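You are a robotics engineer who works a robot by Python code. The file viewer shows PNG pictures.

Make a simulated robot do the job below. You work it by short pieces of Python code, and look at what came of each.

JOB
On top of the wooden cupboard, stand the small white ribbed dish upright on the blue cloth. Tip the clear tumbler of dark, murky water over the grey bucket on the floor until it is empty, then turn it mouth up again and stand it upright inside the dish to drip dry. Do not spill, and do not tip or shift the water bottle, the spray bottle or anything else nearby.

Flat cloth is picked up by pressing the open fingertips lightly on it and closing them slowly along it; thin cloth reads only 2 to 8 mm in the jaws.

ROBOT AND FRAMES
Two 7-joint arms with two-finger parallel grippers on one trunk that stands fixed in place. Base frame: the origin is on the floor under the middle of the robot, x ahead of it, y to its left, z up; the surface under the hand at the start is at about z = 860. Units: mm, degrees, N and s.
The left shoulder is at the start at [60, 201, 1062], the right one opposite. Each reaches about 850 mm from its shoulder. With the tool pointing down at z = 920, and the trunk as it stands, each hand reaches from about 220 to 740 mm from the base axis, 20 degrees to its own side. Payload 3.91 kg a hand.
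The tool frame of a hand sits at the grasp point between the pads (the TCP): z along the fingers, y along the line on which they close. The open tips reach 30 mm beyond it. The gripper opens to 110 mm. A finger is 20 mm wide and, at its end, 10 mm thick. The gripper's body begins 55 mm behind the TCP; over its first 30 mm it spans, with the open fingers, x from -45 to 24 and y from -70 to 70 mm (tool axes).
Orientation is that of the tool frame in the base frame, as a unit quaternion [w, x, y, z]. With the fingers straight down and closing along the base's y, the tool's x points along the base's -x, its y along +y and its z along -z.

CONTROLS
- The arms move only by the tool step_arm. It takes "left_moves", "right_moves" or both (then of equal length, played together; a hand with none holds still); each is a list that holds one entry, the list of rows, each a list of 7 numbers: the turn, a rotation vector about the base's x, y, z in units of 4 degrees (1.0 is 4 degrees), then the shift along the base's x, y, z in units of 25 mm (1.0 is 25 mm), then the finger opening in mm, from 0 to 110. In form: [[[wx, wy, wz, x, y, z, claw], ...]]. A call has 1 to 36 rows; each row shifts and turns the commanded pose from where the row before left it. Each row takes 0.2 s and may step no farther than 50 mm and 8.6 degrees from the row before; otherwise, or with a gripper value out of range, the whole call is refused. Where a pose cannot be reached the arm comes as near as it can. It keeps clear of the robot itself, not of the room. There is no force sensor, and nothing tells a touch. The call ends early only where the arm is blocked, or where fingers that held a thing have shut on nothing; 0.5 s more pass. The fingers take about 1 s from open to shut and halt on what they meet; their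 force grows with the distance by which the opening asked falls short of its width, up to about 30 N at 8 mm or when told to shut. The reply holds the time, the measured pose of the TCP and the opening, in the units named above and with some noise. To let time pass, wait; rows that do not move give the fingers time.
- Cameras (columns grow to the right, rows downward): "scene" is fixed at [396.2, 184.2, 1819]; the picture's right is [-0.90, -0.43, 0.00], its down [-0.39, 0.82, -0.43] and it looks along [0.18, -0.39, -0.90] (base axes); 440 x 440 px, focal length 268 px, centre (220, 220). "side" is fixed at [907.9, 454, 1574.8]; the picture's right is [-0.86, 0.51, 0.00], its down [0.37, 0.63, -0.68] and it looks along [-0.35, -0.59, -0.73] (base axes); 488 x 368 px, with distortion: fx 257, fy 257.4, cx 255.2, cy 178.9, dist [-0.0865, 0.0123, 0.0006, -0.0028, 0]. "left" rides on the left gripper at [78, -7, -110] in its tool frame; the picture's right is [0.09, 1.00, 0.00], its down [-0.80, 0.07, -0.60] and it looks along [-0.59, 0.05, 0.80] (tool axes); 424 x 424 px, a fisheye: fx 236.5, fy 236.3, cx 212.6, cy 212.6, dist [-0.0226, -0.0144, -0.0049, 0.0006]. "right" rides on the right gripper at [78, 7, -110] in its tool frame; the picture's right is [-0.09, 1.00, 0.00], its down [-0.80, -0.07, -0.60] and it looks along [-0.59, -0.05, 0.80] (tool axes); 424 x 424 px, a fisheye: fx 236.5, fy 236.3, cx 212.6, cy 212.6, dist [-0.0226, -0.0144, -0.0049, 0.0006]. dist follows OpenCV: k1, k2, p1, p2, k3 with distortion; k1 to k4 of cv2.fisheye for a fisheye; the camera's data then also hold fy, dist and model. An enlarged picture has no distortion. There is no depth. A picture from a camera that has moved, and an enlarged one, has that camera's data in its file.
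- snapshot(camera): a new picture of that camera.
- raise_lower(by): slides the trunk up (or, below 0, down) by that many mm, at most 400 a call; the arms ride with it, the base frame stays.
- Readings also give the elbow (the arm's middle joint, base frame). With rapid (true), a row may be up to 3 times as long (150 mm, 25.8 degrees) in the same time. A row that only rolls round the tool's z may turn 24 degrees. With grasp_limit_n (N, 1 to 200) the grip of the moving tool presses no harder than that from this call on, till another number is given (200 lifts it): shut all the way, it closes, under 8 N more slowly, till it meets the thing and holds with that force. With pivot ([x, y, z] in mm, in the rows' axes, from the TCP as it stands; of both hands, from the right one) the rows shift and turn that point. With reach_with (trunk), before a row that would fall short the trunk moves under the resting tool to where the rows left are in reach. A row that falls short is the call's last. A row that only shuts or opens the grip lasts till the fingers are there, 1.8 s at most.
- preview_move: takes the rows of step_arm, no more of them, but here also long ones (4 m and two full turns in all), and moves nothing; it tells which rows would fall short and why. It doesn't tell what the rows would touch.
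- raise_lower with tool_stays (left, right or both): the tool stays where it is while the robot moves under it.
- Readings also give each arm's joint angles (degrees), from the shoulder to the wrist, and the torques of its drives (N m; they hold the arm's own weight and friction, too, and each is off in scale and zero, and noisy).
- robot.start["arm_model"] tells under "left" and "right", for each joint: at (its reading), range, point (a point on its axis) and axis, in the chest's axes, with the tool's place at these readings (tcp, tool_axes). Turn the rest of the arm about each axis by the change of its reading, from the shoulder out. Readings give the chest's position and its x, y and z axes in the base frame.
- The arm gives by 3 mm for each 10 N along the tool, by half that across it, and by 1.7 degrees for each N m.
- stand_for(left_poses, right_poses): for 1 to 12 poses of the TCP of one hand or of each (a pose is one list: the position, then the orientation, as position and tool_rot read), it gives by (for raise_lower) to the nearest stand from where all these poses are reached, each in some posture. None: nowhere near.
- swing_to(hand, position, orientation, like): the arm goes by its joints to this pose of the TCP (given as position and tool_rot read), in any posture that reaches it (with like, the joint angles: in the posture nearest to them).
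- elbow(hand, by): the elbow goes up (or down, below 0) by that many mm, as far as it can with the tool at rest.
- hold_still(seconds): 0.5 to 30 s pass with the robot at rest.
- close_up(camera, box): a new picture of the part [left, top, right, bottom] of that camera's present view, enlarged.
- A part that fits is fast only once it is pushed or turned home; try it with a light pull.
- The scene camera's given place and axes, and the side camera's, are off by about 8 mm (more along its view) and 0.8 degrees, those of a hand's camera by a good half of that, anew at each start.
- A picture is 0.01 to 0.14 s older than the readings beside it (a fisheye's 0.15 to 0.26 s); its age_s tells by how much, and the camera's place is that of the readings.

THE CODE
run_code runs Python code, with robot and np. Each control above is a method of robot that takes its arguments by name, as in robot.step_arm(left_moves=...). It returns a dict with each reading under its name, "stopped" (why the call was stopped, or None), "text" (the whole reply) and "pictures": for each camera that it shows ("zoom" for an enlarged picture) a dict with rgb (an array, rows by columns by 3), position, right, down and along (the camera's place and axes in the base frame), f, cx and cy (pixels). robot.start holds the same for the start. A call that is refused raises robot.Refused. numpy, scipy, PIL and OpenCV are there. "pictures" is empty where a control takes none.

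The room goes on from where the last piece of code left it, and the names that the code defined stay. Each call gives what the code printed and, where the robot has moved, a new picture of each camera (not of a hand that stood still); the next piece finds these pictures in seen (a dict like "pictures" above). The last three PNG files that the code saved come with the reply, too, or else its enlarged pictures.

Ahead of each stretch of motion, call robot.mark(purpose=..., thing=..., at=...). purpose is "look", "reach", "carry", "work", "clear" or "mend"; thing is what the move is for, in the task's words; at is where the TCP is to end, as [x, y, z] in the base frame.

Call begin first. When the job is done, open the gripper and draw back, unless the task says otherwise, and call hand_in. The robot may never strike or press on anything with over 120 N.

Request:
begin()

```text
The code runs in /workdir/runs/start0.
t: 0.0
left_position: [443.2, 46.6, 1186.8]
left_tool_rot: [-0.002, 0.0, 1.0, 0.0]
left_width: 110.0
left_joint angles: [-33.7, 26.6, 0.6, 71.7, -16.8, 93.1, 35.0]
left_joint torques: [-4.88, -7.37, 1.12, -6.93, 0.0, -0.15, -0.02]
left_elbow: [185.0, 226.3, 1372.2]
right_position: [439.7, -393.7, 1160.9]
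right_tool_rot: [-0.001, 0.0, 1.0, 0.001]
right_width: 110.1
right_joint angles: [19.4, 12.7, 10.5, 73.4, -22.0, 90.6, -10.2]
right_joint torques: [-3.41, -11.49, 2.06, -6.23, -0.05, 0.04, -0.01]
right_elbow: [129.5, -337.9, 1366.3]
trunk travel left (down, up): [-506.0, 84.0]
chest position: [1.7, -0.6, 1062.5]
chest axes: [[1.0, 0.0, -0.0017], [0.0, 1.0, 0.0008], [0.0017, -0.0008, 1.0]]
at 0 s; pictures: scene, right, left, side
```

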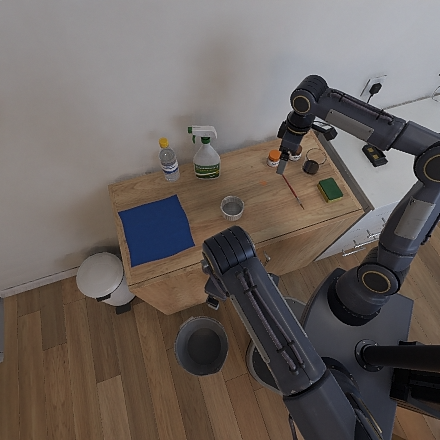

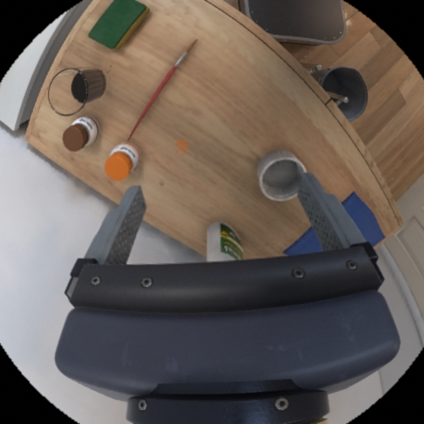

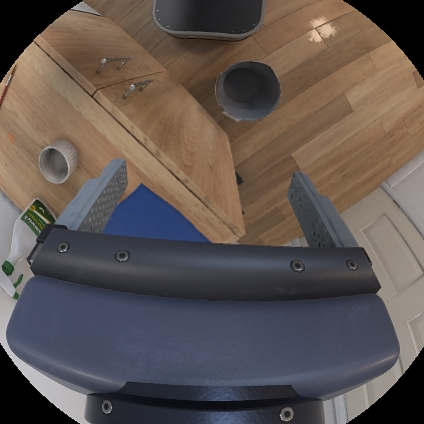

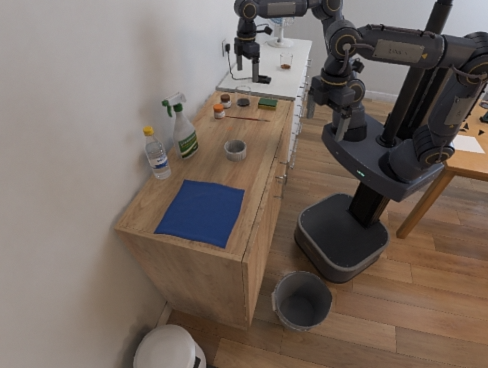

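```python
from PIL import Image
import json
print(robot.start.keys())
print(robot.start['text'])
for k,p in robot.start['pictures'].items():
    print(k,{a:b for a,b in p.items() if a!='rgb'})
print(robot.start['arm_model'])
def zoom(cam,box,name=None):
    r=robot.close_up(camera=cam,box=box)
    p=r['pictures']['zoom']
    print({a:b for a,b in p.items() if a!='rgb'},p['rgb'].shape)
    if name: Image.fromarray(p['rgb']).save(name+'.png')
    return p
z1=zoom('scene',[260,130,350,220],'z1')
z2=zoom('side',[205,70,285,150],'z2')
z3=zoom('right',[35,50,145,160],'z3')
```

```text
dict_keys(['stopped', 'text', 't', 'left_position', 'left_tool_rot', 'left_width', 'left_joint angles', 'left_joint torques', 'left_elbow', 'right_position', 'right_tool_rot', 'right_width', 'right_joint angles', 'right_joint torques', 'right_elbow', 'trunk travel left (down, up)', 'chest position', 'chest axes', 'pictures', 'arm_model'])
t: 0.0
left_position: [443.2, 46.6, 1186.8]
left_tool_rot: [-0.002, 0.0, 1.0, 0.0]
left_width: 110.0
left_joint angles: [-33.7, 26.6, 0.6, 71.7, -16.8, 93.1, 35.0]
left_joint torques: [-4.88, -7.37, 1.12, -6.93, 0.0, -0.15, -0.02]
left_elbow: [185.0, 226.3, 1372.2]
right_position: [439.7, -393.7, 1160.9]
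right_tool_rot: [-0.001, 0.0, 1.0, 0.001]
right_width: 110.1
right_joint angles: [19.4, 12.7, 10.5, 73.4, -22.0, 90.6, -10.2]
right_joint torques: [-3.41, -11.49, 2.06, -6.23, -0.05, 0.04, -0.01]
right_elbow: [129.5, -337.9, 1366.3]
trunk travel left (down, up): [-506.0, 84.0]
chest position: [1.7, -0.6, 1062.5]
chest axes: [[1.0, 0.0, -0.0017], [0.0, 1.0, 0.0008], [0.0017, -0.0008, 1.0]]
scene {'position': array([ 396.2,  184.2, 1819. ]), 'right': array([-0.9036, -0.4284,  0.    ]), 'down': array([-0.3867,  0.8156, -0.4305]), 'along': array([ 0.1844, -0.389 , -0.9026]), 'f': 268.3, 'cx': 220.0, 'cy': 220.0, 'age_s': 0.111}
right {'position': array([ 361.2, -386.8, 1270. ]), 'right': array([8.830e-02, 9.961e-01, 6.000e-04]), 'down': array([ 0.8018, -0.0715,  0.5933]), 'along': array([ 0.591 , -0.0519, -0.805 ]), 'f': 236.5, 'cx': 212.6, 'cy': 212.6, 'fy': 236.3, 'dist': array([-0.0226, -0.0144, -0.0049,  0.0006]), 'model': 'fisheye', 'age_s': 0.253}
left {'position': array([ 366.2,   37.5, 1296.8]), 'right': array([-8.570e-02,  9.963e-01, -4.000e-04]), 'down': array([0.8012, 0.0692, 0.5944]), 'along': array([ 0.5923,  0.0506, -0.8042]), 'f': 236.5, 'cx': 212.6, 'cy': 212.6, 'fy': 236.3, 'dist': array([-0.0226, -0.0144, -0.0049,  0.0006]), 'model': 'fisheye', 'age_s': 0.172}
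side {'position': array([ 907.9,  454. , 1574.8]), 'right': array([-0.8624,  0.5062,  0.    ]), 'down': array([ 0.3688,  0.6285, -0.6848]), 'along': array([-0.3466, -0.5906, -0.7287]), 'f': 257.0, 'cx': 255.2, 'cy': 178.9, 'fy': 257.4, 'dist': array([-0.0865,  0.0123,  0.0006, -0.0028,  0.    ]), 'model': 'radial', 'age_s': 0.095}
{'left': {'at': [-33.67, 26.63, 0.64, 71.69, -16.79, 93.13, 35.04], 'range': [[-129.0, 129.0], [-84.0, 118.0], [-147.0, 147.0], [2.0, 152.0], [-164.0, 164.0], [-115.0, 115.0], [-172.0, 172.0]], 'point': [[58.5, 146.9, -151.0], [58.2, 202.2, 0.2], [95.9, 209.7, 94.0], [183.8, 227.2, 313.0], [265.4, 170.0, 318.7], [438.8, 48.4, 330.8], [439.0, 48.3, 260.8]], 'axis': [[-0.0016, 0.3436, 0.9391], [0.5549, 0.7815, -0.285], [-0.3714, -0.0738, -0.9255], [0.5632, 0.7746, -0.2878], [-0.8175, 0.5731, -0.0571], [0.574, 0.8188, 0.0007], [-0.0025, 0.0009, 1.0]], 'slides': [False, False, False, False, False, False, False], 'tcp': [439.3, 48.2, 125.8], 'tool_axes': [[-1.0, -0.0001, -0.0025], [-0.0001, 1.0, -0.0009], [0.0025, -0.0009, -1.0]]}, 'right': {'at': [19.4, 12.71, 10.48, 73.38, -22.04, 90.65, -10.16], 'range': [[-129.0, 129.0], [-84.0, 118.0], [-147.0, 147.0], [2.0, 152.0], [-164.0, 164.0], [-115.0, 115.0], [-172.0, 172.0]], 'point': [[58.5, -145.5, -150.7], [58.2, -200.6, 0.5], [79.1, -241.4, 90.9], [127.8, -336.6, 302.0], [226.1, -354.3, 303.3], [434.9, -391.7, 306.2], [435.1, -391.8, 236.2]], 'axis': [[0.0016, 0.3422, -0.9397], [0.3317, 0.8863, 0.3233], [0.206, -0.4025, 0.892], [0.1587, 0.9132, 0.3754], [0.9842, -0.1767, 0.0136], [0.1767, 0.9843, 0.0001], [0.0023, -0.0003, -1.0]], 'slides': [False, False, False, False, False, False, False], 'tcp': [435.4, -391.8, 101.2], 'tool_axes': [[-1.0, 0.0002, -0.0023], [0.0002, 1.0, -0.0003], [0.0023, -0.0003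, -1.0]]}}
{'position': array([ 396.2,  184.2, 1819. ]), 'right': array([-0.9036, -0.4284,  0.    ]), 'down': array([-0.3867,  0.8156, -0.4305]), 'along': array([ 0.1844, -0.389 , -0.9026]), 'f': 1311.7, 'cx': -195.6, 'cy': 440.0, 'age_s': 0.111} (440, 440, 3)
{'position': array([ 907.9,  454. , 1574.8]), 'right': array([-0.8624,  0.5062,  0.    ]), 'down': array([ 0.3688,  0.6285, -0.6848]), 'along': array([-0.3466, -0.5906, -0.7287]), 'f': 1168.2, 'cx': 290.6, 'cy': 503.5, 'age_s': 0.095} (372, 488, 3)
{'position': array([ 361.2, -386.8, 1270. ]), 'right': array([8.830e-02, 9.961e-01, 6.000e-04]), 'down': array([ 0.8018, -0.0715,  0.5933]), 'along': array([ 0.591 , -0.0519, -0.805 ]), 'f': 400.1, 'cx': 543.8, 'cy': 507.8, 'age_s': 0.253} (424, 424, 3)
at 0 s; pictures: z1.png, z2.png, z3.png
```

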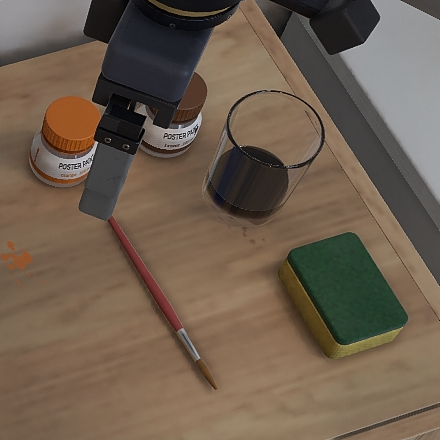

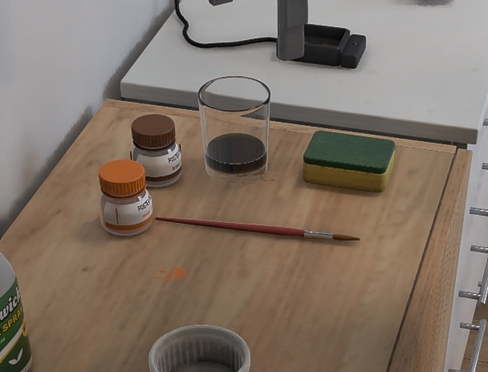

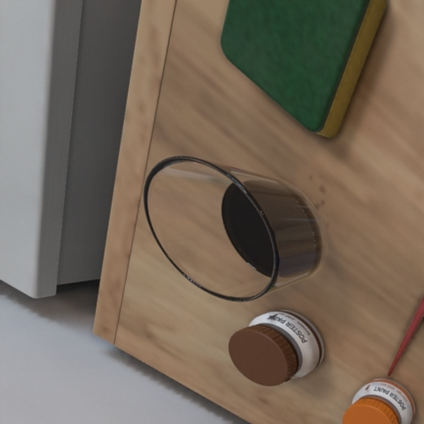

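```python
z4=zoom('scene',[205,182,259,236],'z4')
z5=zoom('side',[210,125,262,177],'z5')
z6=zoom('right',[245,140,320,215],'z6')
z7=zoom('left',[25,128,95,198])
```

```text
{'position': array([ 396.2,  184.2, 1819. ]), 'right': array([-0.9036, -0.4284,  0.    ]), 'down': array([-0.3867,  0.8156, -0.4305]), 'along': array([ 0.1844, -0.389 , -0.9026]), 'f': 2186.2, 'cx': 122.2, 'cy': 309.6, 'age_s': 0.111} (440, 440, 3)
{'position': array([ 907.9,  454. , 1574.8]), 'right': array([-0.8624,  0.5062,  0.    ]), 'down': array([ 0.3688,  0.6285, -0.6848]), 'along': array([-0.3466, -0.5906, -0.7287]), 'f': 1832.5, 'cx': 381.4, 'cy': 385.8, 'age_s': 0.095} (372, 488, 3)
{'position': array([ 361.2, -386.8, 1270. ]), 'right': array([8.830e-02, 9.961e-01, 6.000e-04]), 'down': array([ 0.8018, -0.0715,  0.5933]), 'along': array([ 0.591 , -0.0519, -0.805 ]), 'f': 1136.7, 'cx': -157.1, 'cy': 402.1, 'age_s': 0.253} (424, 424, 3)
{'position': array([ 366.2,   37.5, 1296.8]), 'right': array([-8.570e-02,  9.963e-01, -4.000e-04]), 'down': array([0.8012, 0.0692, 0.5944]), 'along': array([ 0.5923,  0.0506, -0.8042]), 'f': 714.8, 'cx': 815.6, 'cy': 420.1, 'age_s': 0.172} (424, 424, 3)
at 0 s; pictures: z4.png, z5.png, z6.png
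```

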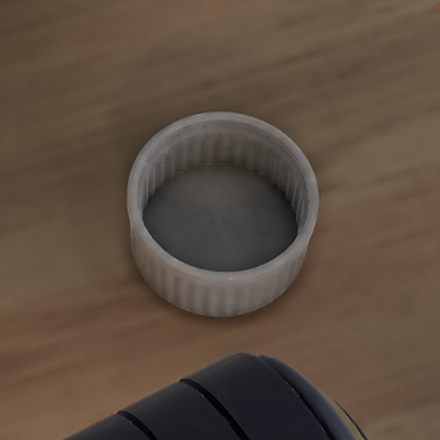

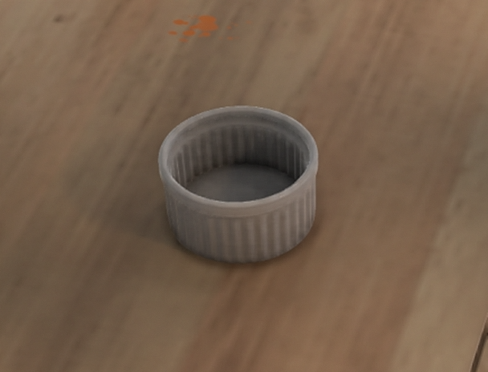

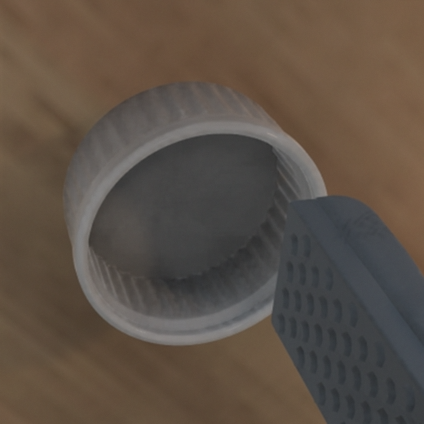

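```python
z8=zoom('scene',[160,305,245,390],'z8')
z9=zoom('side',[260,260,345,345],'z9')
z10=zoom('left',[205,50,290,135],'z10')
```

```text
{'position': array([ 396.2,  184.2, 1819. ]), 'right': array([-0.9036, -0.4284,  0.    ]), 'down': array([-0.3867,  0.8156, -0.4305]), 'along': array([ 0.1844, -0.389 , -0.9026]), 'f': 1388.9, 'cx': 310.6, 'cy': -440.0, 'age_s': 0.111} (440, 440, 3)
{'position': array([ 907.9,  454. , 1574.8]), 'right': array([-0.8624,  0.5062,  0.    ]), 'down': array([ 0.3688,  0.6285, -0.6848]), 'along': array([-0.3466, -0.5906, -0.7287]), 'f': 1033.8, 'cx': 43.2, 'cy': -328.5, 'age_s': 0.095} (372, 488, 3)
{'position': array([ 366.2,   37.5, 1296.8]), 'right': array([-8.570e-02,  9.963e-01, -4.000e-04]), 'down': array([0.8012, 0.0692, 0.5944]), 'along': array([ 0.5923,  0.0506, -0.8042]), 'f': 775.2, 'cx': 63.2, 'cy': 688.6, 'age_s': 0.172} (424, 424, 3)
at 0 s; pictures: z8.png, z9.png, z10.png
```

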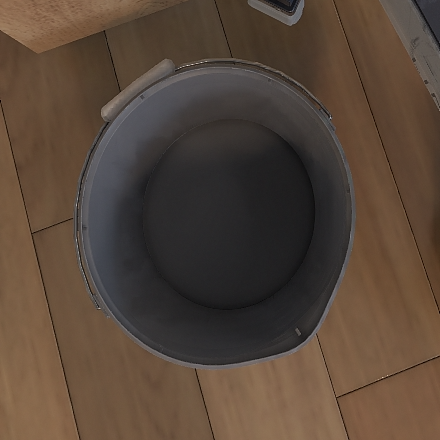

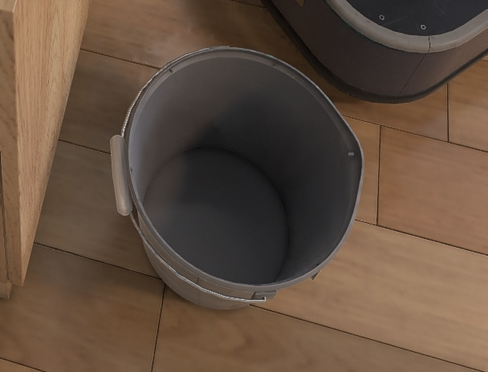

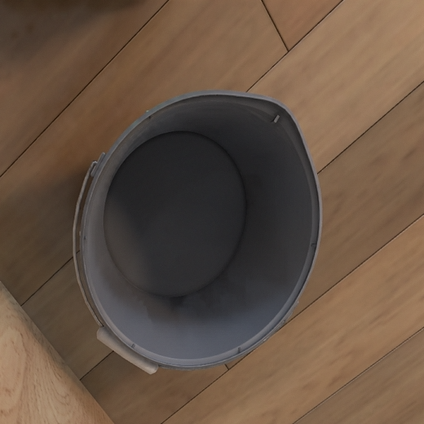

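```python
Image.fromarray(z7['rgb']).save('z7.png')
z11=zoom('scene',[100,120,260,280],'z11')
z12=zoom('side',[105,90,300,280],'z12')
```

```text
{'position': array([ 396.2,  184.2, 1819. ]), 'right': array([-0.9036, -0.4284,  0.    ]), 'down': array([-0.3867,  0.8156, -0.4305]), 'along': array([ 0.1844, -0.389 , -0.9026]), 'f': 737.8, 'cx': 330.0, 'cy': 275.0, 'age_s': 0.111} (440, 440, 3)
{'position': array([ 907.9,  454. , 1574.8]), 'right': array([-0.8624,  0.5062,  0.    ]), 'down': array([ 0.3688,  0.6285, -0.6848]), 'along': array([-0.3466, -0.5906, -0.7287]), 'f': 485.5, 'cx': 347.9, 'cy': 174.1, 'age_s': 0.095} (372, 488, 3)
at 0 s; pictures: z7.png, z11.png, z12.png
```

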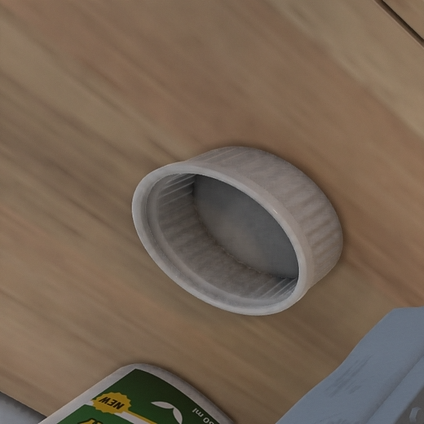

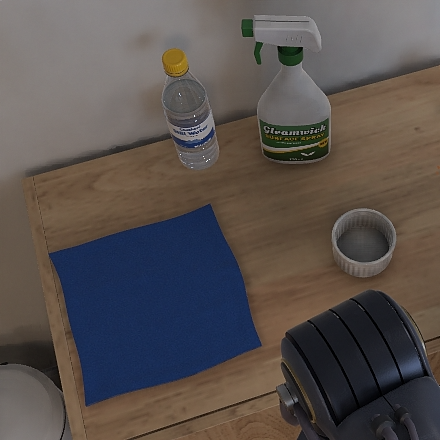

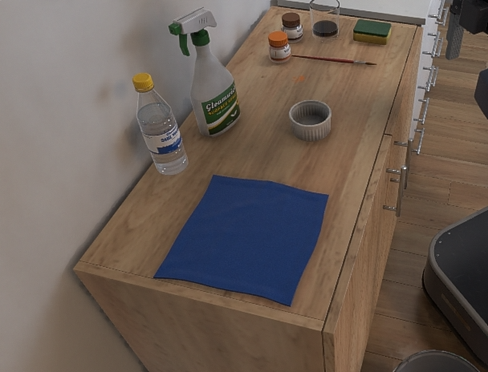

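```python
import cv2
from scipy.optimize import least_squares
from scipy.spatial.transform import Rotation as Rot
np.set_printoptions(precision=2,suppress=True,linewidth=160)
S=robot.start['pictures']
def axes(p):
    M=np.array([p['right'],p['down'],p['along']],float).T
    u,s,vt=np.linalg.svd(M); return u@vt
def K(p): return np.array([[p['f'],0,p['cx']],[0,p.get('fy',p['f']),p['cy']],[0,0,1.]])
def ray(p,uv):
    uv=np.array(uv,float).reshape(-1,1,2)
    m=p.get('model')
    if m=='fisheye': n=cv2.fisheye.undistortPoints(uv,K(p),np.array(p['dist'],float))
    elif m=='radial': n=cv2.undistortPoints(uv,K(p),np.array(p['dist'],float))
    else: n=(uv-[p['cx'],p['cy']])/p['f']
    n=n.reshape(-1,2); d=np.c_[n,np.ones(len(n))]@axes(p).T
    return np.squeeze(d/np.linalg.norm(d,axis=1)[:,None])
def proj(p,X):
    X=np.array(X,float).reshape(-1,3); c=(X-p['position'])@axes(p)
    m=p.get('model')
    if m=='fisheye': uv=cv2.fisheye.projectPoints(c.reshape(-1,1,3),np.zeros(3),np.zeros(3),K(p),np.array(p['dist'],float))[0]
    elif m=='radial': uv=cv2.projectPoints(c.reshape(-1,1,3),np.zeros(3),np.zeros(3),K(p),np.array(p['dist'],float))[0]
    else: uv=c[:,:2]/c[:,2:]*p['f']+[p['cx'],p['cy']]
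    return np.squeeze(uv)
def onz(p,uv,z):
    d=np.atleast_2d(ray(p,uv)); t=(z-p['position'][2])/d[:,2]
    return np.squeeze(p['position']+d*t[:,None])
def tri(obs):
    A=np.zeros((3,3));b=np.zeros(3)
    for p,uv in obs:
        d=ray(p,uv);P=np.eye(3)-np.outer(d,d);A+=P;b+=P@p['position']
    X=np.linalg.solve(A,b)
    return X,np.array([np.linalg.norm(np.cross(X-p['position'],ray(p,uv))) for p,uv in obs])
print('brush tip',tri([(z1,(216,389)),(z2,(360,239)),(S['right'],(196,39))]))
print('brush end',tri([(z2,(156,218)),(z3,(389,375))]))
print('tumbler rim',tri([(z1,(276.5,130)),(z2,(234.5,95.5)),(z3,(211,229))]))
print('dish rim',tri([(z4,(223,196)),(z5,(239,157)),(z6,(201,233)),(z7,(221,239))]))
print('bucket rim',tri([(z8,(217,215)),(z9,(243,170)),(z10,(200,228))]))
print('bucket spout mark',tri([(z8,(297,331)),(z9,(351,154)),(z10,(277,118))]))
print('bucket bot',tri([(z8,(229,214)),(z9,(216,220)),(z10,(175,214))]))
print('brown',tri([(z2,(153,125)),(z3,(260,355))]))
print('orange',tri([(z1,(70,117)),(z2,(121,171)),(S['right'],(118,167))]))
print('corner',tri([(z1,(246,0)),(z2,(108,98)),(z3,(94,335))]))
for a,b in [((50,254),(155,277)),((210,204),(213,175)),((261,346),(328,195)),((86,405),(291,305))]:
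    print('cloth',tri([(z11,a),(z12,b)]))
print('corner',tri([(z11,(23,179)),(z12,(74,269))]))
print('cap',tri([(z11,(174,57)),(z12,(142,79))]))
print('front corner',tri([(S['scene'],(128,287)),(z12,(334,334)),(S['left'],(244,235))]))
```

```text
brush tip (array([ 310.99, -411.04,  867.65]), array([5.11, 3.69, 2.97]))
brush end (array([ 480.7 , -555.75,  866.02]), array([2.88, 2.88]))
tumbler rim (array([ 348.03, -613.59,  946.4 ]), array([6.3 , 4.12, 5.6 ]))
dish rim (array([ 562.69, -282.52,  907.47]), array([2.12, 6.66, 6.09, 9.74]))
bucket rim (array([474.86, 213.73, 208.98]), array([14.36,  4.4 , 13.72]))
bucket spout mark (array([358.24, 272.1 , 242.46]), array([10.29,  4.65, 10.09]))
bucket bot (array([477.96, 209.65, -10.54]), array([12.78,  6.3 , 11.85]))
brown (array([ 438.8 , -636.14,  923.9 ]), array([4.28, 4.28]))
orange (array([ 507.17, -567.53,  926.04]), array([5.91, 4.88, 7.27]))
corner (array([ 413.98, -829.88,  862.95]), array([5.75, 2.62, 5.17]))
cloth (array([969.24, -80.74, 868.09]), array([2.14, 2.14]))
cloth (array([ 804.56, -256.52,  864.57]), array([0.18, 0.18]))
cloth (array([631.15, -90.17, 866.38]), array([1.73, 1.73]))
cloth (array([796.3 ,  84.86, 874.56]), array([0.83, 0.83]))
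corner (array([1085.33, -172.72,  860.22]), array([2.47, 2.47]))
cap (array([ 864.37, -331.82, 1073.9 ]), array([2.43, 2.43]))
front corner (array([762.77, 150.99, 855.99]), array([12.15,  6.65,  6.59]))
at 0 s; pictures: none, as the robot has not moved
```

```python
def zq(cam,box): return robot.close_up(camera=cam,box=[int(b) for b in box])['pictures']['zoom']
import time
t0=time.time()
tiles={}
def tile(cam,x0,y0,x1,y1,s):
    out=[]
    W=S[cam]['rgb'].shape[1];H=S[cam]['rgb'].shape[0]
    for y in range(y0,y1,s-10):
        for x in range(x0,x1,s-10):
            xx=min(x,W-s);yy=min(y,H-s)
            try: out.append(zq(cam,[xx,yy,xx+s,yy+s]))
            except Exception as e: print(cam,x,y,e)
    return out
tiles['scene']=tile('scene',100,120,370,440,100)
tiles['side']=tile('side',110,80,400,360,90)
tiles['right']=tile('right',20,0,400,270,100)
tiles['left']=tile('left',0,0,380,260,100)
print(time.time()-t0,{k:len(v) for k,v in tiles.items()})
def ortho(ts,z,x0,x1,y0,y1,res):
    xs=np.arange(x1,x0,-res);ys=np.arange(y1,y0,-res)
    X,Y=np.meshgrid(xs,ys,indexing='ij');P=np.stack([X,Y,np.full_like(X,z,dtype=float)],-1).reshape(-1,3)
    out=np.zeros(X.shape+(3,),np.uint8);best=np.zeros(X.shape)
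    for p in ts:
        c=(P-p['position'])@axes(p); uv=(c[:,:2]/c[:,2:]*p['f']+[p['cx']-.5,p['cy']-.5]).reshape(X.shape+(2,)).astype(np.float32)
        H,W=p['rgb'].shape[:2]
        m=np.minimum(np.minimum(uv[...,0],W-1-uv[...,0]),np.minimum(uv[...,1],H-1-uv[...,1]))*(c[:,2].reshape(X.shape)>0)
        im=cv2.remap(p['rgb'],uv[...,0],uv[...,1],cv2.INTER_LINEAR)
        k=m>best;out[k]=im[k];best[k]=m[k]
    return out
O={k:ortho(v,860,80.,1120.,-880.,200.,1.) for k,v in tiles.items()}
Image.fromarray(O['scene']).save('o1.png');Image.fromarray(O['right']).save('o2.png')
Image.fromarray(np.hstack([O['side'],O['left']])).resize((1620,780)).save('o3.png')
```

```text
37.86824035644531 {'scene': 12, 'side': 16, 'right': 15, 'left': 15}
at 0 s; pictures: o1.png, o2.png, o3.png
```

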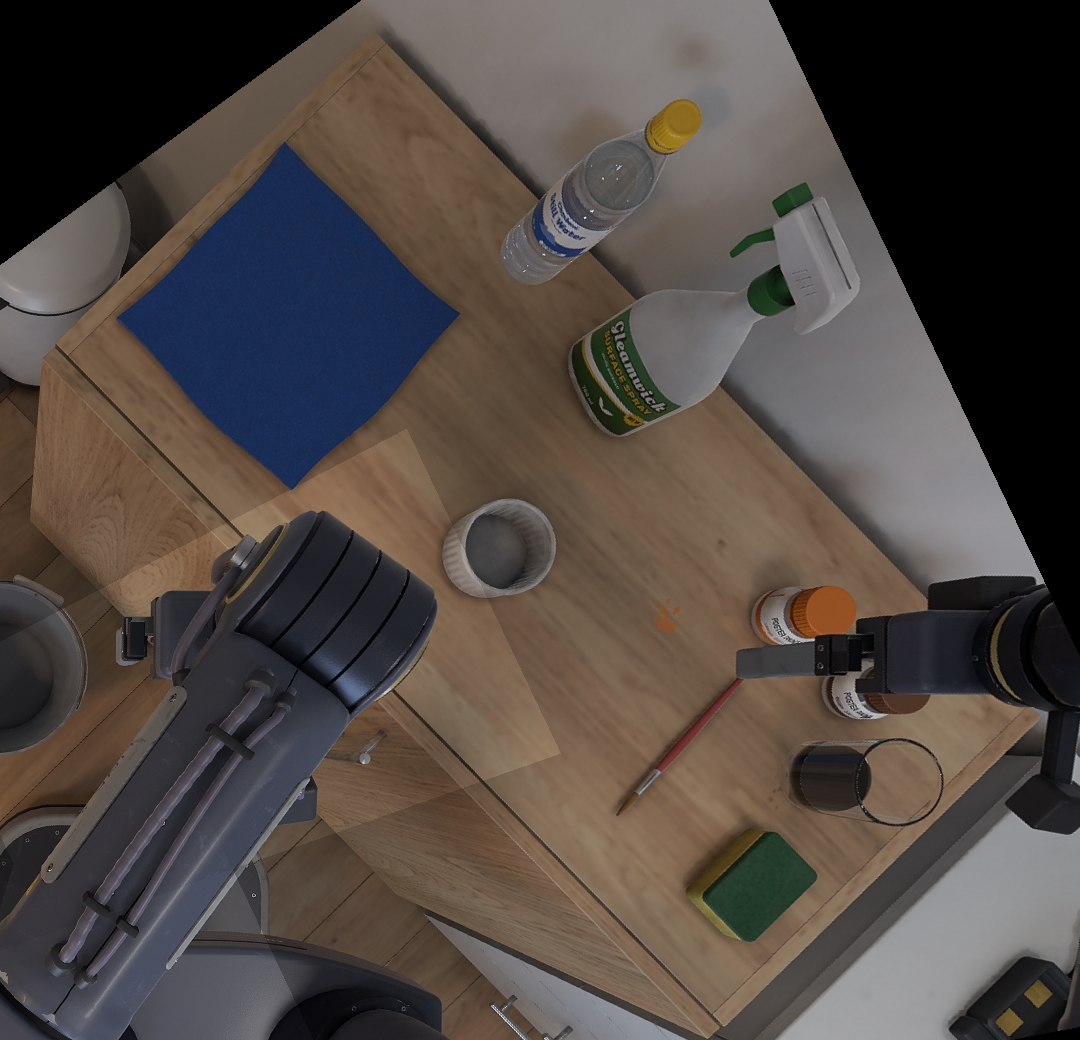

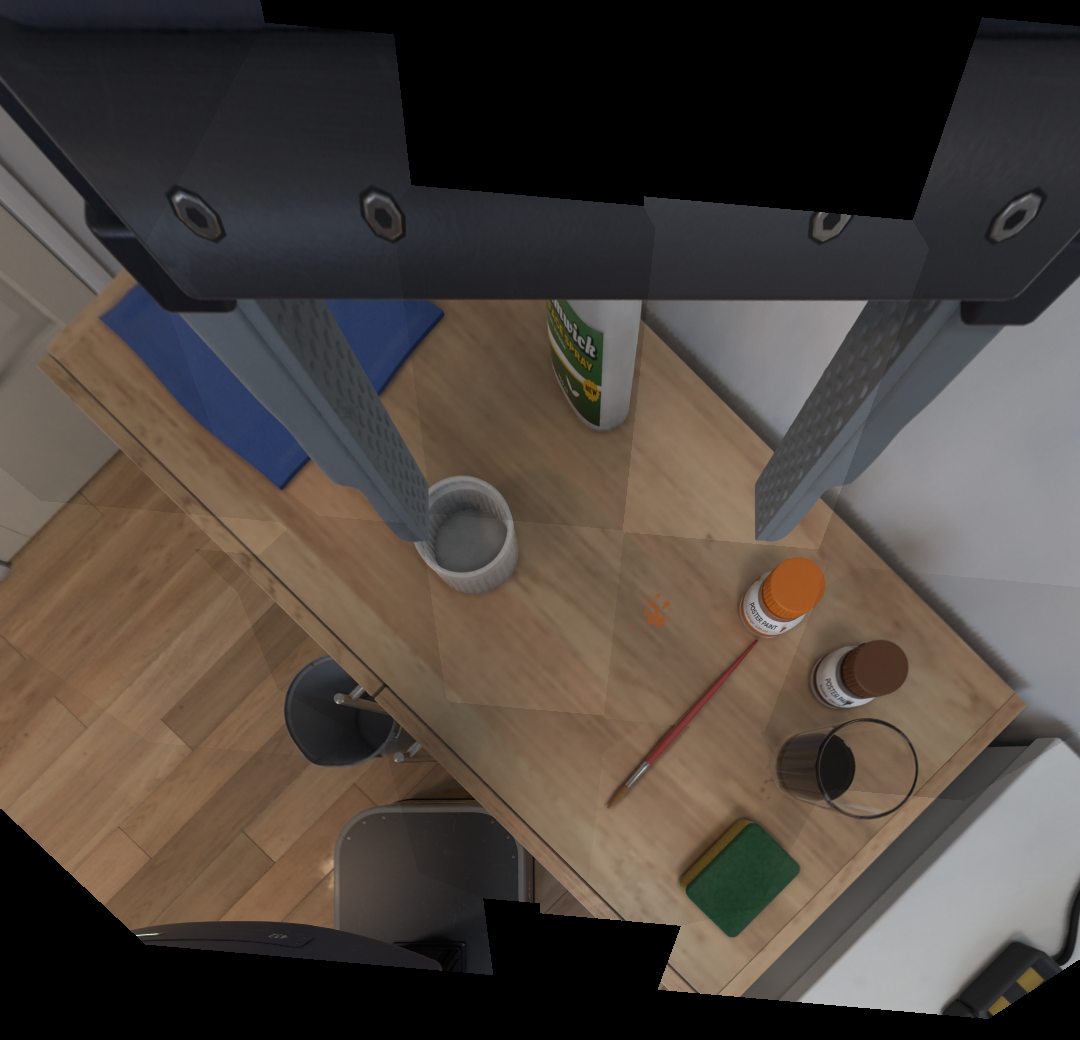

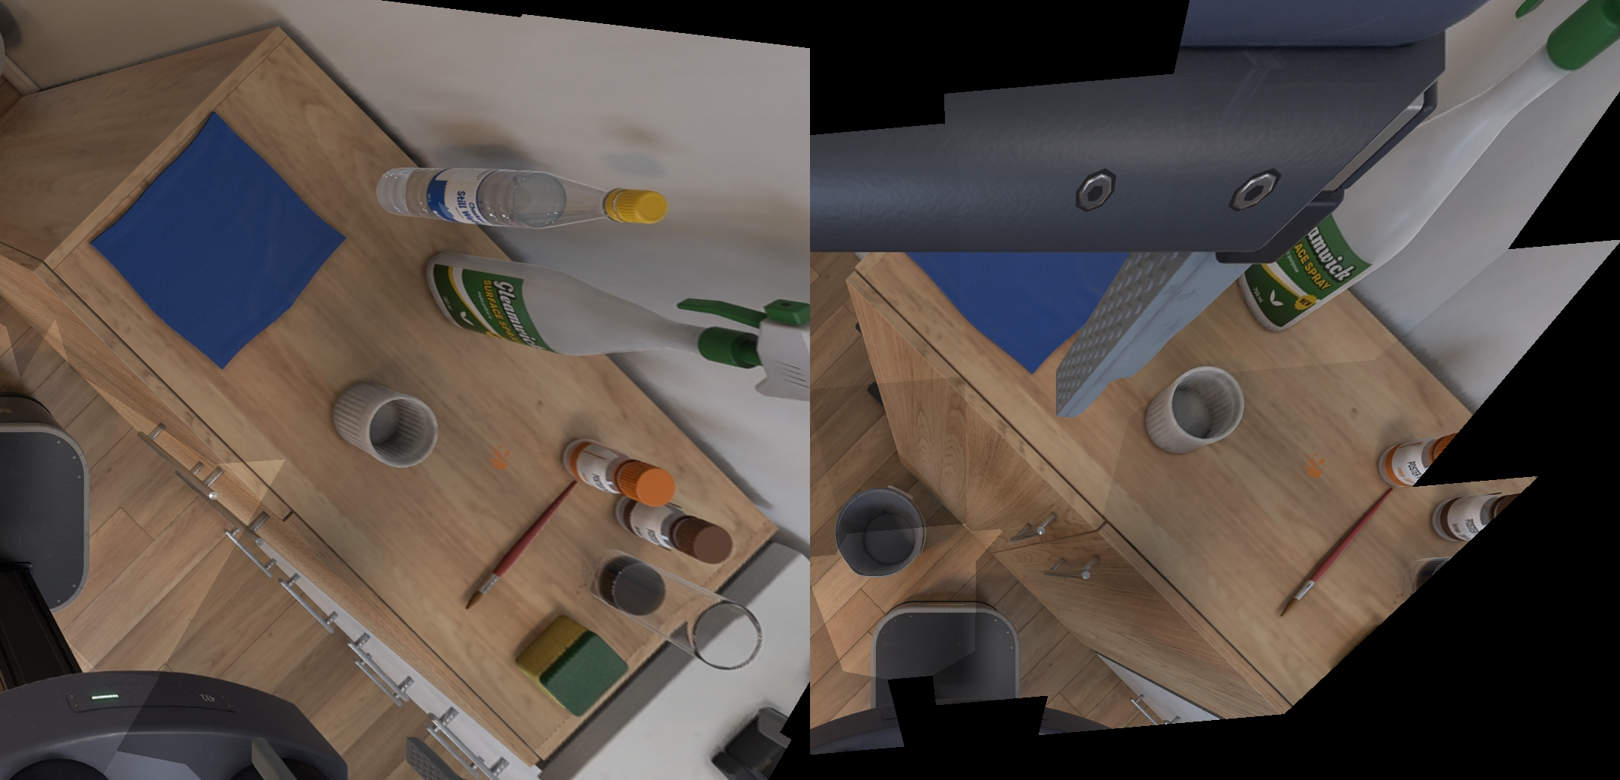

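```python
def bp(im,s1=1.2,s2=7):
    g=np.log(im.astype(np.float32).mean(2)+8)
    return np.clip(cv2.GaussianBlur(g,(0,0),s1)-cv2.GaussianBlur(g,(0,0),s2),-.08,.08)
def woodmask(im):
    f=cv2.GaussianBlur(im,(0,0),2).astype(float)+1
    return (f[...,0]/f[...,2]>1.25)&(f[...,0]/f[...,1]>1.1)&(f[...,0]>35)
def match(A,B,mask,h=24,sr=26,step=24,th=.7):
    a,b=bp(A),bp(B);ma=woodmask(A)&mask;mb=woodmask(B);out=[]
    for r in range(h+sr,a.shape[0]-h-sr,step):
        for c in range(h+sr,a.shape[1]-h-sr,step):
            if ma[r-h:r+h+1,c-h:c+h+1].mean()<.99: continue
            R=cv2.matchTemplate(b[r-h-sr:r+h+sr+1,c-h-sr:c+h+sr+1],a[r-h:r+h+1,c-h:c+h+1],cv2.TM_CCOEFF_NORMED)
            i,j=np.unravel_index(R.argmax(),R.shape)
            if R[i,j]<th or min(i,j)<1 or max(i,j)>2*sr-1: continue
            R2=R.copy();R2[max(0,i-4):i+5,max(0,j-4):j+5]=-1
            if R[i,j]-R2.max()<.08: continue
            if mb[r+i-sr-h:r+i-sr+h+1,c+j-sr-h:c+j-sr+h+1].mean()<.99: continue
            g=np.array([R[i+1,j]-R[i-1,j],R[i,j+1]-R[i,j-1]])/2
            hx=(R[i+1,j+1]+R[i-1,j-1]-R[i+1,j-1]-R[i-1,j+1])/4
            H=np.array([[R[i+1,j]+R[i-1,j]-2*R[i,j],hx],[hx,R[i,j+1]+R[i,j-1]-2*R[i,j]]])
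            d=-np.linalg.solve(H,g)
            if abs(d).max()>1.5: continue
            out.append((r,c,r+i-sr+d[0],c+j-sr+d[1]))
    return np.array(out).reshape(-1,4)
tm=np.zeros(O['scene'].shape[:2],np.uint8);cv2.fillPoly(tm,[np.array([[372,40],[1025,712],[715,1020],[60,350]])],1)
cv2.line(tm,(615,810),(765,645),0,24)
tm=tm>0
cams=['scene','side','right','left'];M=[]
for i in range(4):
    for j in range(i+1,4):
        m=match(O[cams[i]],O[cams[j]],tm);print(cams[i],cams[j],len(m))
        for r,c,r2,c2 in m: M.append((i,j,np.array([1120-r,200-c,860.]),np.array([1120-r2,200-c2,860.]),0))
OF={k:ortho(v,0,0.,1200.,-400.,900.,2.) for k,v in tiles.items()}
Image.fromarray(np.vstack([np.hstack([OF['scene'],OF['side']]),np.hstack([OF['right'],OF['left']])])).save('of.png')
fr1=zq('right',[105,170,165,230]);fr2=zq('right',[280,160,340,220]);fl1=zq('left',[88,145,148,205]);fl2=zq('left',[272,158,332,218])
Image.fromarray(np.vstack([np.hstack([fr1['rgb'],fr2['rgb']]),np.hstack([fl1['rgb'],fl2['rgb']])])).save('f.png')
```

```text
scene side 153
scene right 107
scene left 104
side right 114
side left 115
right left 90
at 0 s; pictures: of.png, f.png
```

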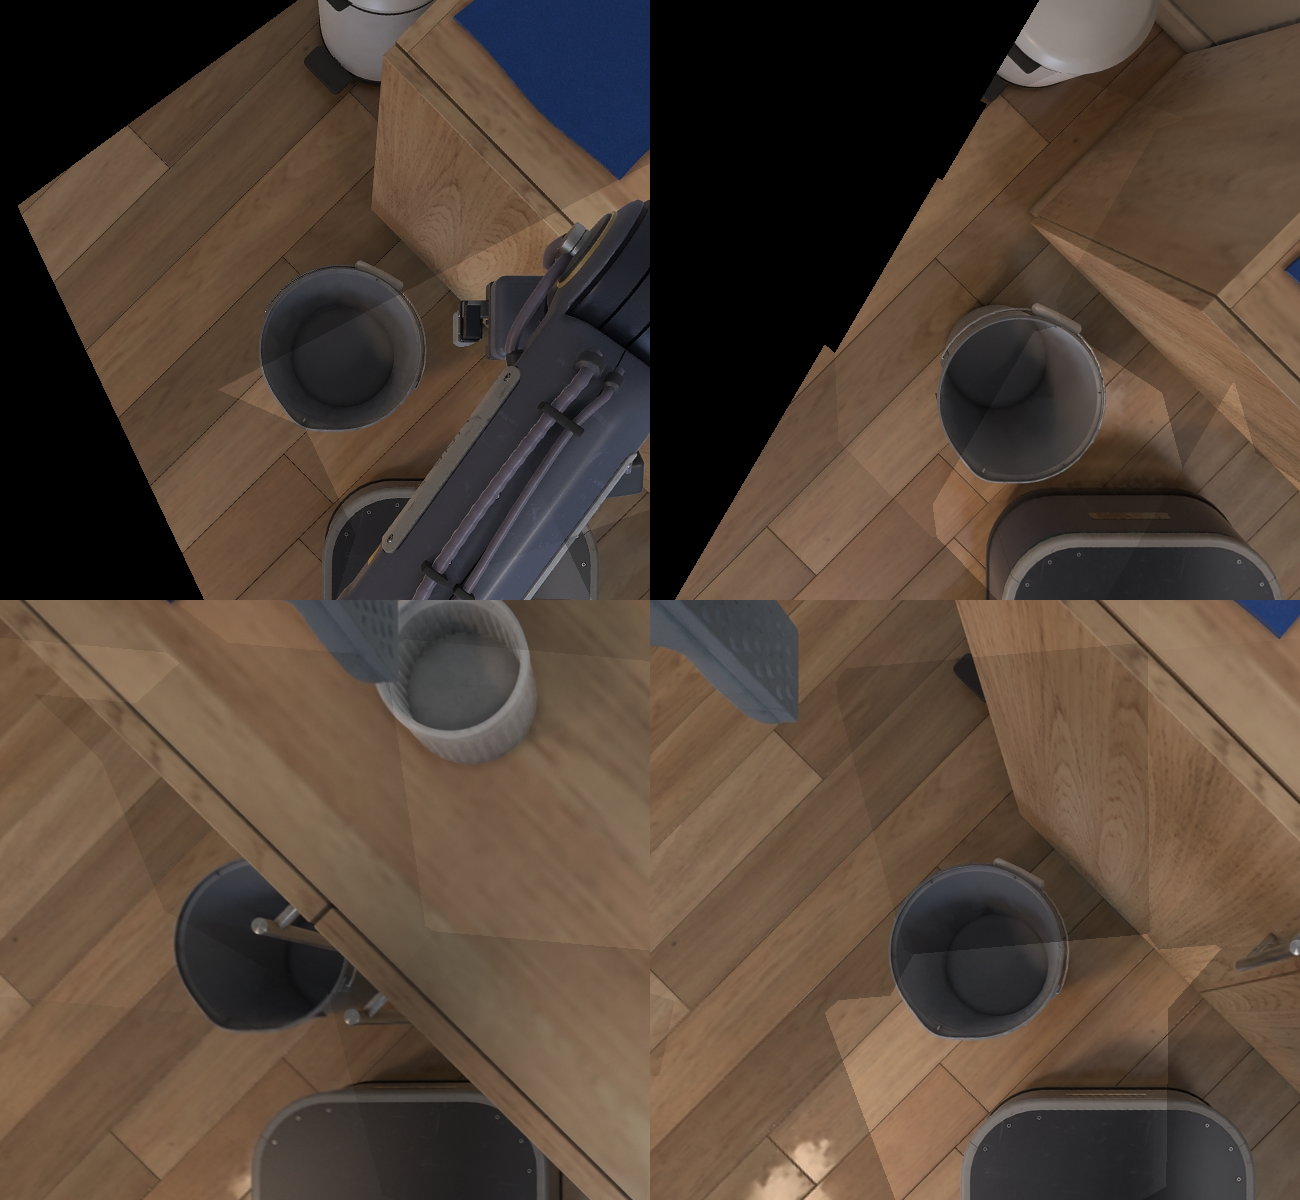

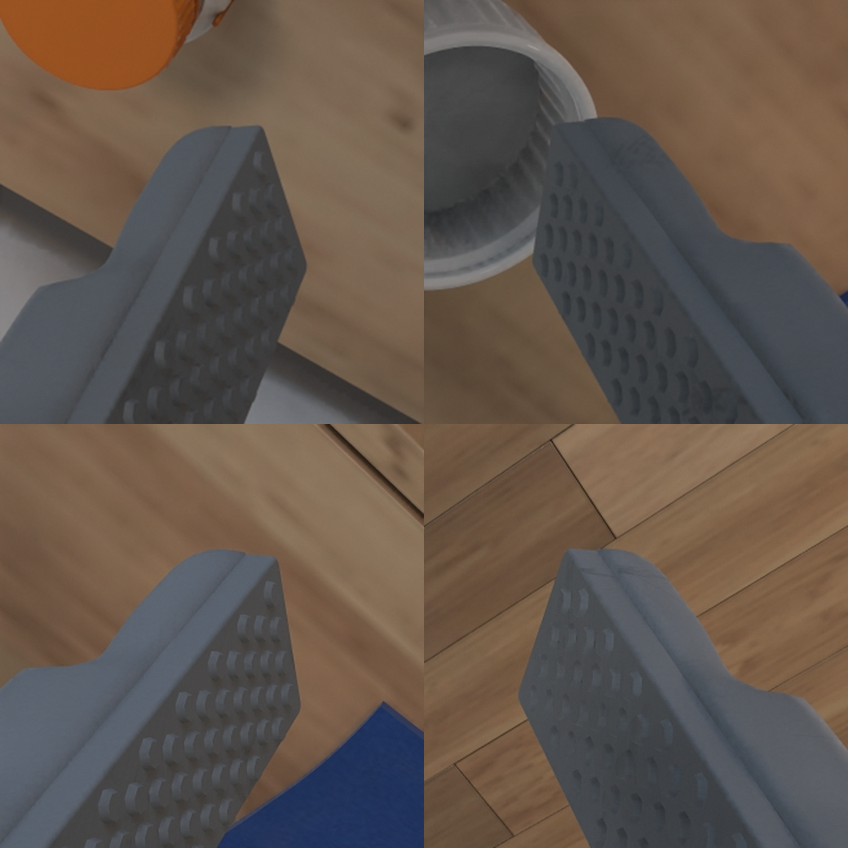

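```python
def Rq(q): return Rot.from_quat([q[1],q[2],q[3],q[0]]).as_matrix()
def qR(R): q=Rot.from_matrix(R).as_quat(); return [float(q[3]),float(q[0]),float(q[1]),float(q[2])]
st=robot.start
def fp(c,r): return np.array([1200-2*r,900-2*c,0.])
MF=[(0,1,fp(284,257),fp(937-650,260),1),(0,3,fp(284,257),fp(930-650,866-600),2),(0,3,fp(168,165),fp(822-650,779-600),1),(0,1,fp(284,455),fp(939-650,469),1),(0,3,fp(284,455),fp(941-650,1065-600),1),(0,1,fp(353,95),fp(1003-650,97),1),(2,3,fp(110,1133-600),fp(768-650,1136-600),1),(2,3,fp(15,939-600),fp(674-650,943-600),1),(1,3,fp(767-650,528),fp(768-650,1136-600),1)]
MF=[m for m in MF if m[4]==1 and not (m[0]==0 and m[1]==1 and abs(m[2][0]-290)<1)]
FT=[]
for ci,hand,(a,b),pts in [(2,'right',(fr1,fr2),[(261,125),(307,267),(555-424,124),(532-424,263)]),(3,'left',(fl1,fl2),[(277,557-424),(301,707-424),(569-424,549-424),(518-424,696-424)])]:
    R=Rq(st[hand+'_tool_rot']);P=np.array(st[hand+'_position'])
    for p,uv,t in zip([a,a,b,b],pts,[(10,-55,30),(-10,-55,30),(10,55,30),(-10,55,30)]):
        X=P+R@np.array(t);FT.append((ci,ray(p,uv),X));print(hand,uv,proj(p,X))
C0=np.array([S[c]['position'] for c in cams])
MA=M+MF
I=np.array([m[0] for m in MA]);J=np.array([m[1] for m in MA]);DA=np.array([m[2] for m in MA])-C0[I];DB=np.array([m[3] for m in MA])-C0[J];FL=np.array([m[4] for m in MA])
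def res(x,parts=False):
    e=x[:24].reshape(4,6);Rs=Rot.from_rotvec(np.radians(e[:,3:])).as_matrix();C=C0+e[:,:3]
    z=np.where(FL>0,0,x[24])
    def hit(I,D):
        d=np.einsum('nij,nj->ni',Rs[I],D);return C[I]+d*((z-C[I,2])/d[:,2])[:,None]
    r1=(hit(I,DA)-hit(J,DB))[:,:2]
    w=r1/np.where(FL>0,2.,1.)[:,None]; n=np.linalg.norm(w,axis=1,keepdims=True)+1e-9; w=w*np.sqrt(np.log1p(n**2))/n
    r2=np.array([np.cross(Rs[c]@d,X-C[c]) for c,d,X in FT])
    pr=e/np.array([[6]*3+[.55]*3]*2+[[3]*3+[.33]*3]*2)
    if parts: return r1,r2
    return np.r_[w.ravel(),r2.ravel()/.8,pr.ravel(),(x[24]-860)/6]
sol=least_squares(res,np.r_[np.zeros(24),860.]);print(sol.x[:24].reshape(4,6),sol.x[24])
print('sd',np.sqrt(np.diag(np.linalg.inv(sol.jac.T@sol.jac))))
r1,r2=res(sol.x,True);print(np.median(np.linalg.norm(r1,axis=1)),r1[FL>0],r2)
E=dict(zip(cams,sol.x[:24].reshape(4,6)));ZT=sol.x[24]
EL={c:(axes(S[c]).T@E[c][:3],axes(S[c]).T@np.radians(E[c][3:])) for c in cams}
def cor(p,c):
    q=dict(p);A=axes(p);q['position']=p['position']+A@EL[c][0];A=A@Rot.from_rotvec(EL[c][1]).as_matrix()
    q['right'],q['down'],q['along']=A.T;return q
c1,c4,c8,c11=[cor(p,'scene') for p in (z1,z4,z8,z11)];c2,c5,c9,c12=[cor(p,'side') for p in (z2,z5,z9,z12)];c3,c6=[cor(p,'right') for p in (z3,z6)];c7,c10=[cor(p,'left') for p in (z7,z10)]
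print('tumbler rim',tri([(c1,(276.5,130)),(c2,(234.5,95.5)),(c3,(211,229))]))
print('dish rim',tri([(c4,(223,196)),(c5,(239,157)),(c6,(201,233)),(c7,(221,239))]))
print('bucket spout mark',tri([(c8,(297,331)),(c9,(351,154)),(c10,(277,118))]))
print('bucket bot',tri([(c8,(229,214)),(c9,(216,220)),(c10,(175,214))]))
print('brown',tri([(c2,(153,125)),(c3,(260,355))]))
print('orange',tri([(c1,(70,117)),(c2,(121,171))]))
print('corner',tri([(c1,(246,0)),(c2,(108,98)),(c3,(94,335))]))
for a,b in [((50,254),(155,277)),((210,204),(213,175)),((261,346),(328,195)),((86,405),(291,305))]:
    print('cloth',tri([(c11,a),(c12,b)]))
print('cap',tri([(c11,(174,57)),(c12,(142,79))]))
print('spray nozzle',tri([(c11,(243,28)),(c12,(171,29))]),tri([(c11,(320,50)),(c12,(216,25))]),tri([(c11,(290,56)),(c12,(200,38))]))
```

```text
right (261, 125) [203.58  81.58]
right (307, 267) [255.08 234.2 ]
right (131, 124) [86.66 84.28]
right (108, 263) [ 66.38 234.04]
left (277, 133) [343.05 163.71]
left (301, 283) [362.   312.24]
left (145, 125) [158.44 151.93]
left (94, 272) [108.48 296.84]
[[  0.77  -2.81 -10.5   -0.06   0.38   0.62]
 [  0.37   2.69  -4.74  -0.01   0.42  -0.03]
 [ -4.72  -4.19  -0.17  -0.23   0.11  -0.23]
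 [  5.6    4.65  -4.71   0.06  -0.05   0.07]] 858.1143069766177
sd [1.54 1.17 1.25 0.07 0.07 0.1  1.5  1.18 1.25 0.04 0.04 0.09 0.57 0.49 0.74 0.05 0.06 0.1  0.54 0.44 0.72 0.05 0.05 0.09 0.85]
0.2814722574186327 [[ 2.06  0.48]
 [ 4.59  0.4 ]
 [ 1.28  2.44]
 [-0.52 -1.57]
 [-2.89  0.71]
 [-0.11 -1.01]
 [-2.07  1.42]] [[ 0.24  0.47 -0.06]
 [ 0.19 -0.12  0.18]
 [-0.45  0.4  -0.09]
 [-0.28 -0.32 -0.31]
 [ 0.37  0.4   0.02]
 [ 0.31 -0.49  0.37]
 [-0.23  0.3   0.03]
 [-0.06 -0.4  -0.21]]
tumbler rim (array([ 345.42, -614.29,  945.44]), array([1.12, 0.46, 1.45]))
dish rim (array([ 562.38, -282.1 ,  901.56]), array([1.29, 0.82, 1.15, 1.6 ]))
bucket spout mark (array([355.72, 272.26, 254.63]), array([1.02, 0.1 , 1.03]))
bucket bot (array([473.26, 211.15,   7.92]), array([2.85, 1.81, 2.39]))
brown (array([ 431.71, -643.4 ,  919.07]), array([1.65, 1.65]))
orange (array([ 506.22, -568.97,  924.06]), array([0.58, 0.58]))
corner (array([ 411.47, -827.8 ,  863.88]), array([2.94, 0.85, 2.71]))
cloth (array([963.28, -77.4 , 861.94]), array([0.61, 0.61]))
cloth (array([ 799.46, -251.27,  862.81]), array([0.23, 0.23]))
cloth (array([626.11, -88.48, 863.21]), array([1.09, 1.09]))
cloth (array([790.36,  85.47, 866.04]), array([0.4, 0.4]))
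cap (array([ 860.22, -324.07, 1071.65]), array([1.2, 1.2]))
spray nozzle (array([ 780.92, -371.  , 1119.13]), array([1.56, 1.56])) (array([ 692.75, -407.15, 1085.65]), array([0.13, 0.13])) (array([ 729.74, -393.18, 1073.94]), array([2.33, 2.33]))
at 0 s; pictures: none, as the robot has not moved
```

```python
def fitc(obs,x0):
    def f(x): return np.concatenate([np.linalg.norm(onz(p,uv,x[2])[:,:2]-x[:2],axis=1)-x[3] for p,uv in obs])
    s=least_squares(f,x0);return s.x,np.std(s.fun)
def circ(c,r,n=72):
    a=np.linspace(0,2*np.pi,n,endpoint=False);return np.array(c)+r*np.c_[np.cos(a),np.sin(a),0*a]
def over(p,curves,s=2,gain=1.):
    im=cv2.resize(np.clip(p['rgb']*gain,0,255).astype(np.uint8),None,fx=s,fy=s,interpolation=cv2.INTER_CUBIC)
    for k,X in enumerate(curves):
        for u in np.atleast_2d(proj(p,X))*s:
            if abs(u).max()<1e4: cv2.circle(im,(int(u[0]),int(u[1])),1,[(255,0,0),(0,255,0),(0,255,255),(255,255,0),(255,0,255)][k%5],-1)
    return im
def grid(ims,name,n=2):
    H=max(i.shape[0] for i in ims);W=max(i.shape[1] for i in ims);G=np.zeros((H*((len(ims)+n-1)//n),W*n,3),np.uint8)
    for k,i in enumerate(ims): G[k//n*H:k//n*H+i.shape[0],k%n*W:k%n*W+i.shape[1]]=i
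    Image.fromarray(G).save(name+'.png')
d,e=fitc([(c4,[(223,112),(127,196),(320,196)]),(c5,[(239,105),(159,155),(319,157)]),(c6,[(176,346),(73,250),(326,195)]),(c7,[(132,205),(177,161),(262,316)])],[562,-282,902,44]);print(d,e)
di,e=fitc([(c4,[(223,121),(137,196),(309,196),(223,272)]),(c5,[(239,112),(168,155),(309,157),(239,202)]),(c6,[(220,133),(88,245),(180,334)]),(c7,[(299,270),(185,173),(260,307)])],[562,-282,902,44]);print(di,e)
t,e=fitc([(c1,[(268,90),(227,124),(326,137),(286,170)]),(c2,[(234,76),(198,95),(271,96),(236,115)]),(c3,[(182,155),(143,200),(240,302),(280,258)])],[345,-614,945,37]);print(t,e)
b,e=fitc([(c8,[(215,65),(79,215),(356,200),(205,369)]),(c9,[(220,50),(126,155),(250,291)]),(c10,[(215,91),(81,235),(185,369),(322,210)])],[475,211,255,130]);print(b,e)
w,e=fitc([(c2,[(235,133),(205,150),(266,152),(236,168)]),(c3,[(222,210),(238,183),(262,272)]),(c1,[(245,145),(289,185),(208,172),(255,211)])],[345,-614,880,30]);print('water',w,e)
cv=[circ(d[:3],d[3]),circ([*d[:2],di[2]],di[3]),circ([*d[:2],ZT+2],41),circ([*d[:2],ZT+5],36.5)]
grid([over(p,cv,gain=1.4) for p in (c4,c5,c6,c7)],'d')
cv=[circ(t[:3],t[3]),circ([*t[:2],ZT],32),circ([*t[:2],w[2]],w[3])]
grid([over(p,cv,gain=1.4) for p in (c1,c2,c3)],'t')
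print('sponge',onz(c1,[(283,254),(355,229),(411,321),(341,347)],ZT+30),tri([(c1,(283,254)),(c2,(302,159))]))
sd=cor(S['side'],'side');sc=cor(S['scene'],'scene')
print('table leg',onz(sd,(401,238),0),'table edge',onz(sd,[(450,168),(487,176)],740),'bin',onz(sc,(101,275),400))
```

```text
[ 563.35 -281.91  903.2    45.61] 0.5584735934204541
[ 563.52 -281.9   902.9    40.28] 0.25577090911661055
[ 347.15 -612.31  947.61   41.09] 1.4015061032409315
[476.79 211.76 256.64 139.36] 1.0340555386084398
water [ 348.91 -610.48  882.52   35.29] 1.745621462687652
sponge [[ 299.67 -544.58  888.11]
 [ 252.47 -595.73  888.11]
 [ 186.63 -528.07  888.11]
 [ 231.14 -479.15  888.11]] (array([ 300.28, -543.39,  890.52]), array([0.68, 0.68]))
table leg [-463.29  204.55    0.  ] table edge [[-369.73  202.44  740.  ]
 [-494.92  337.84  740.  ]] bin [1105.    142.57  400.  ]
at 0 s; pictures: d.png, t.png
```

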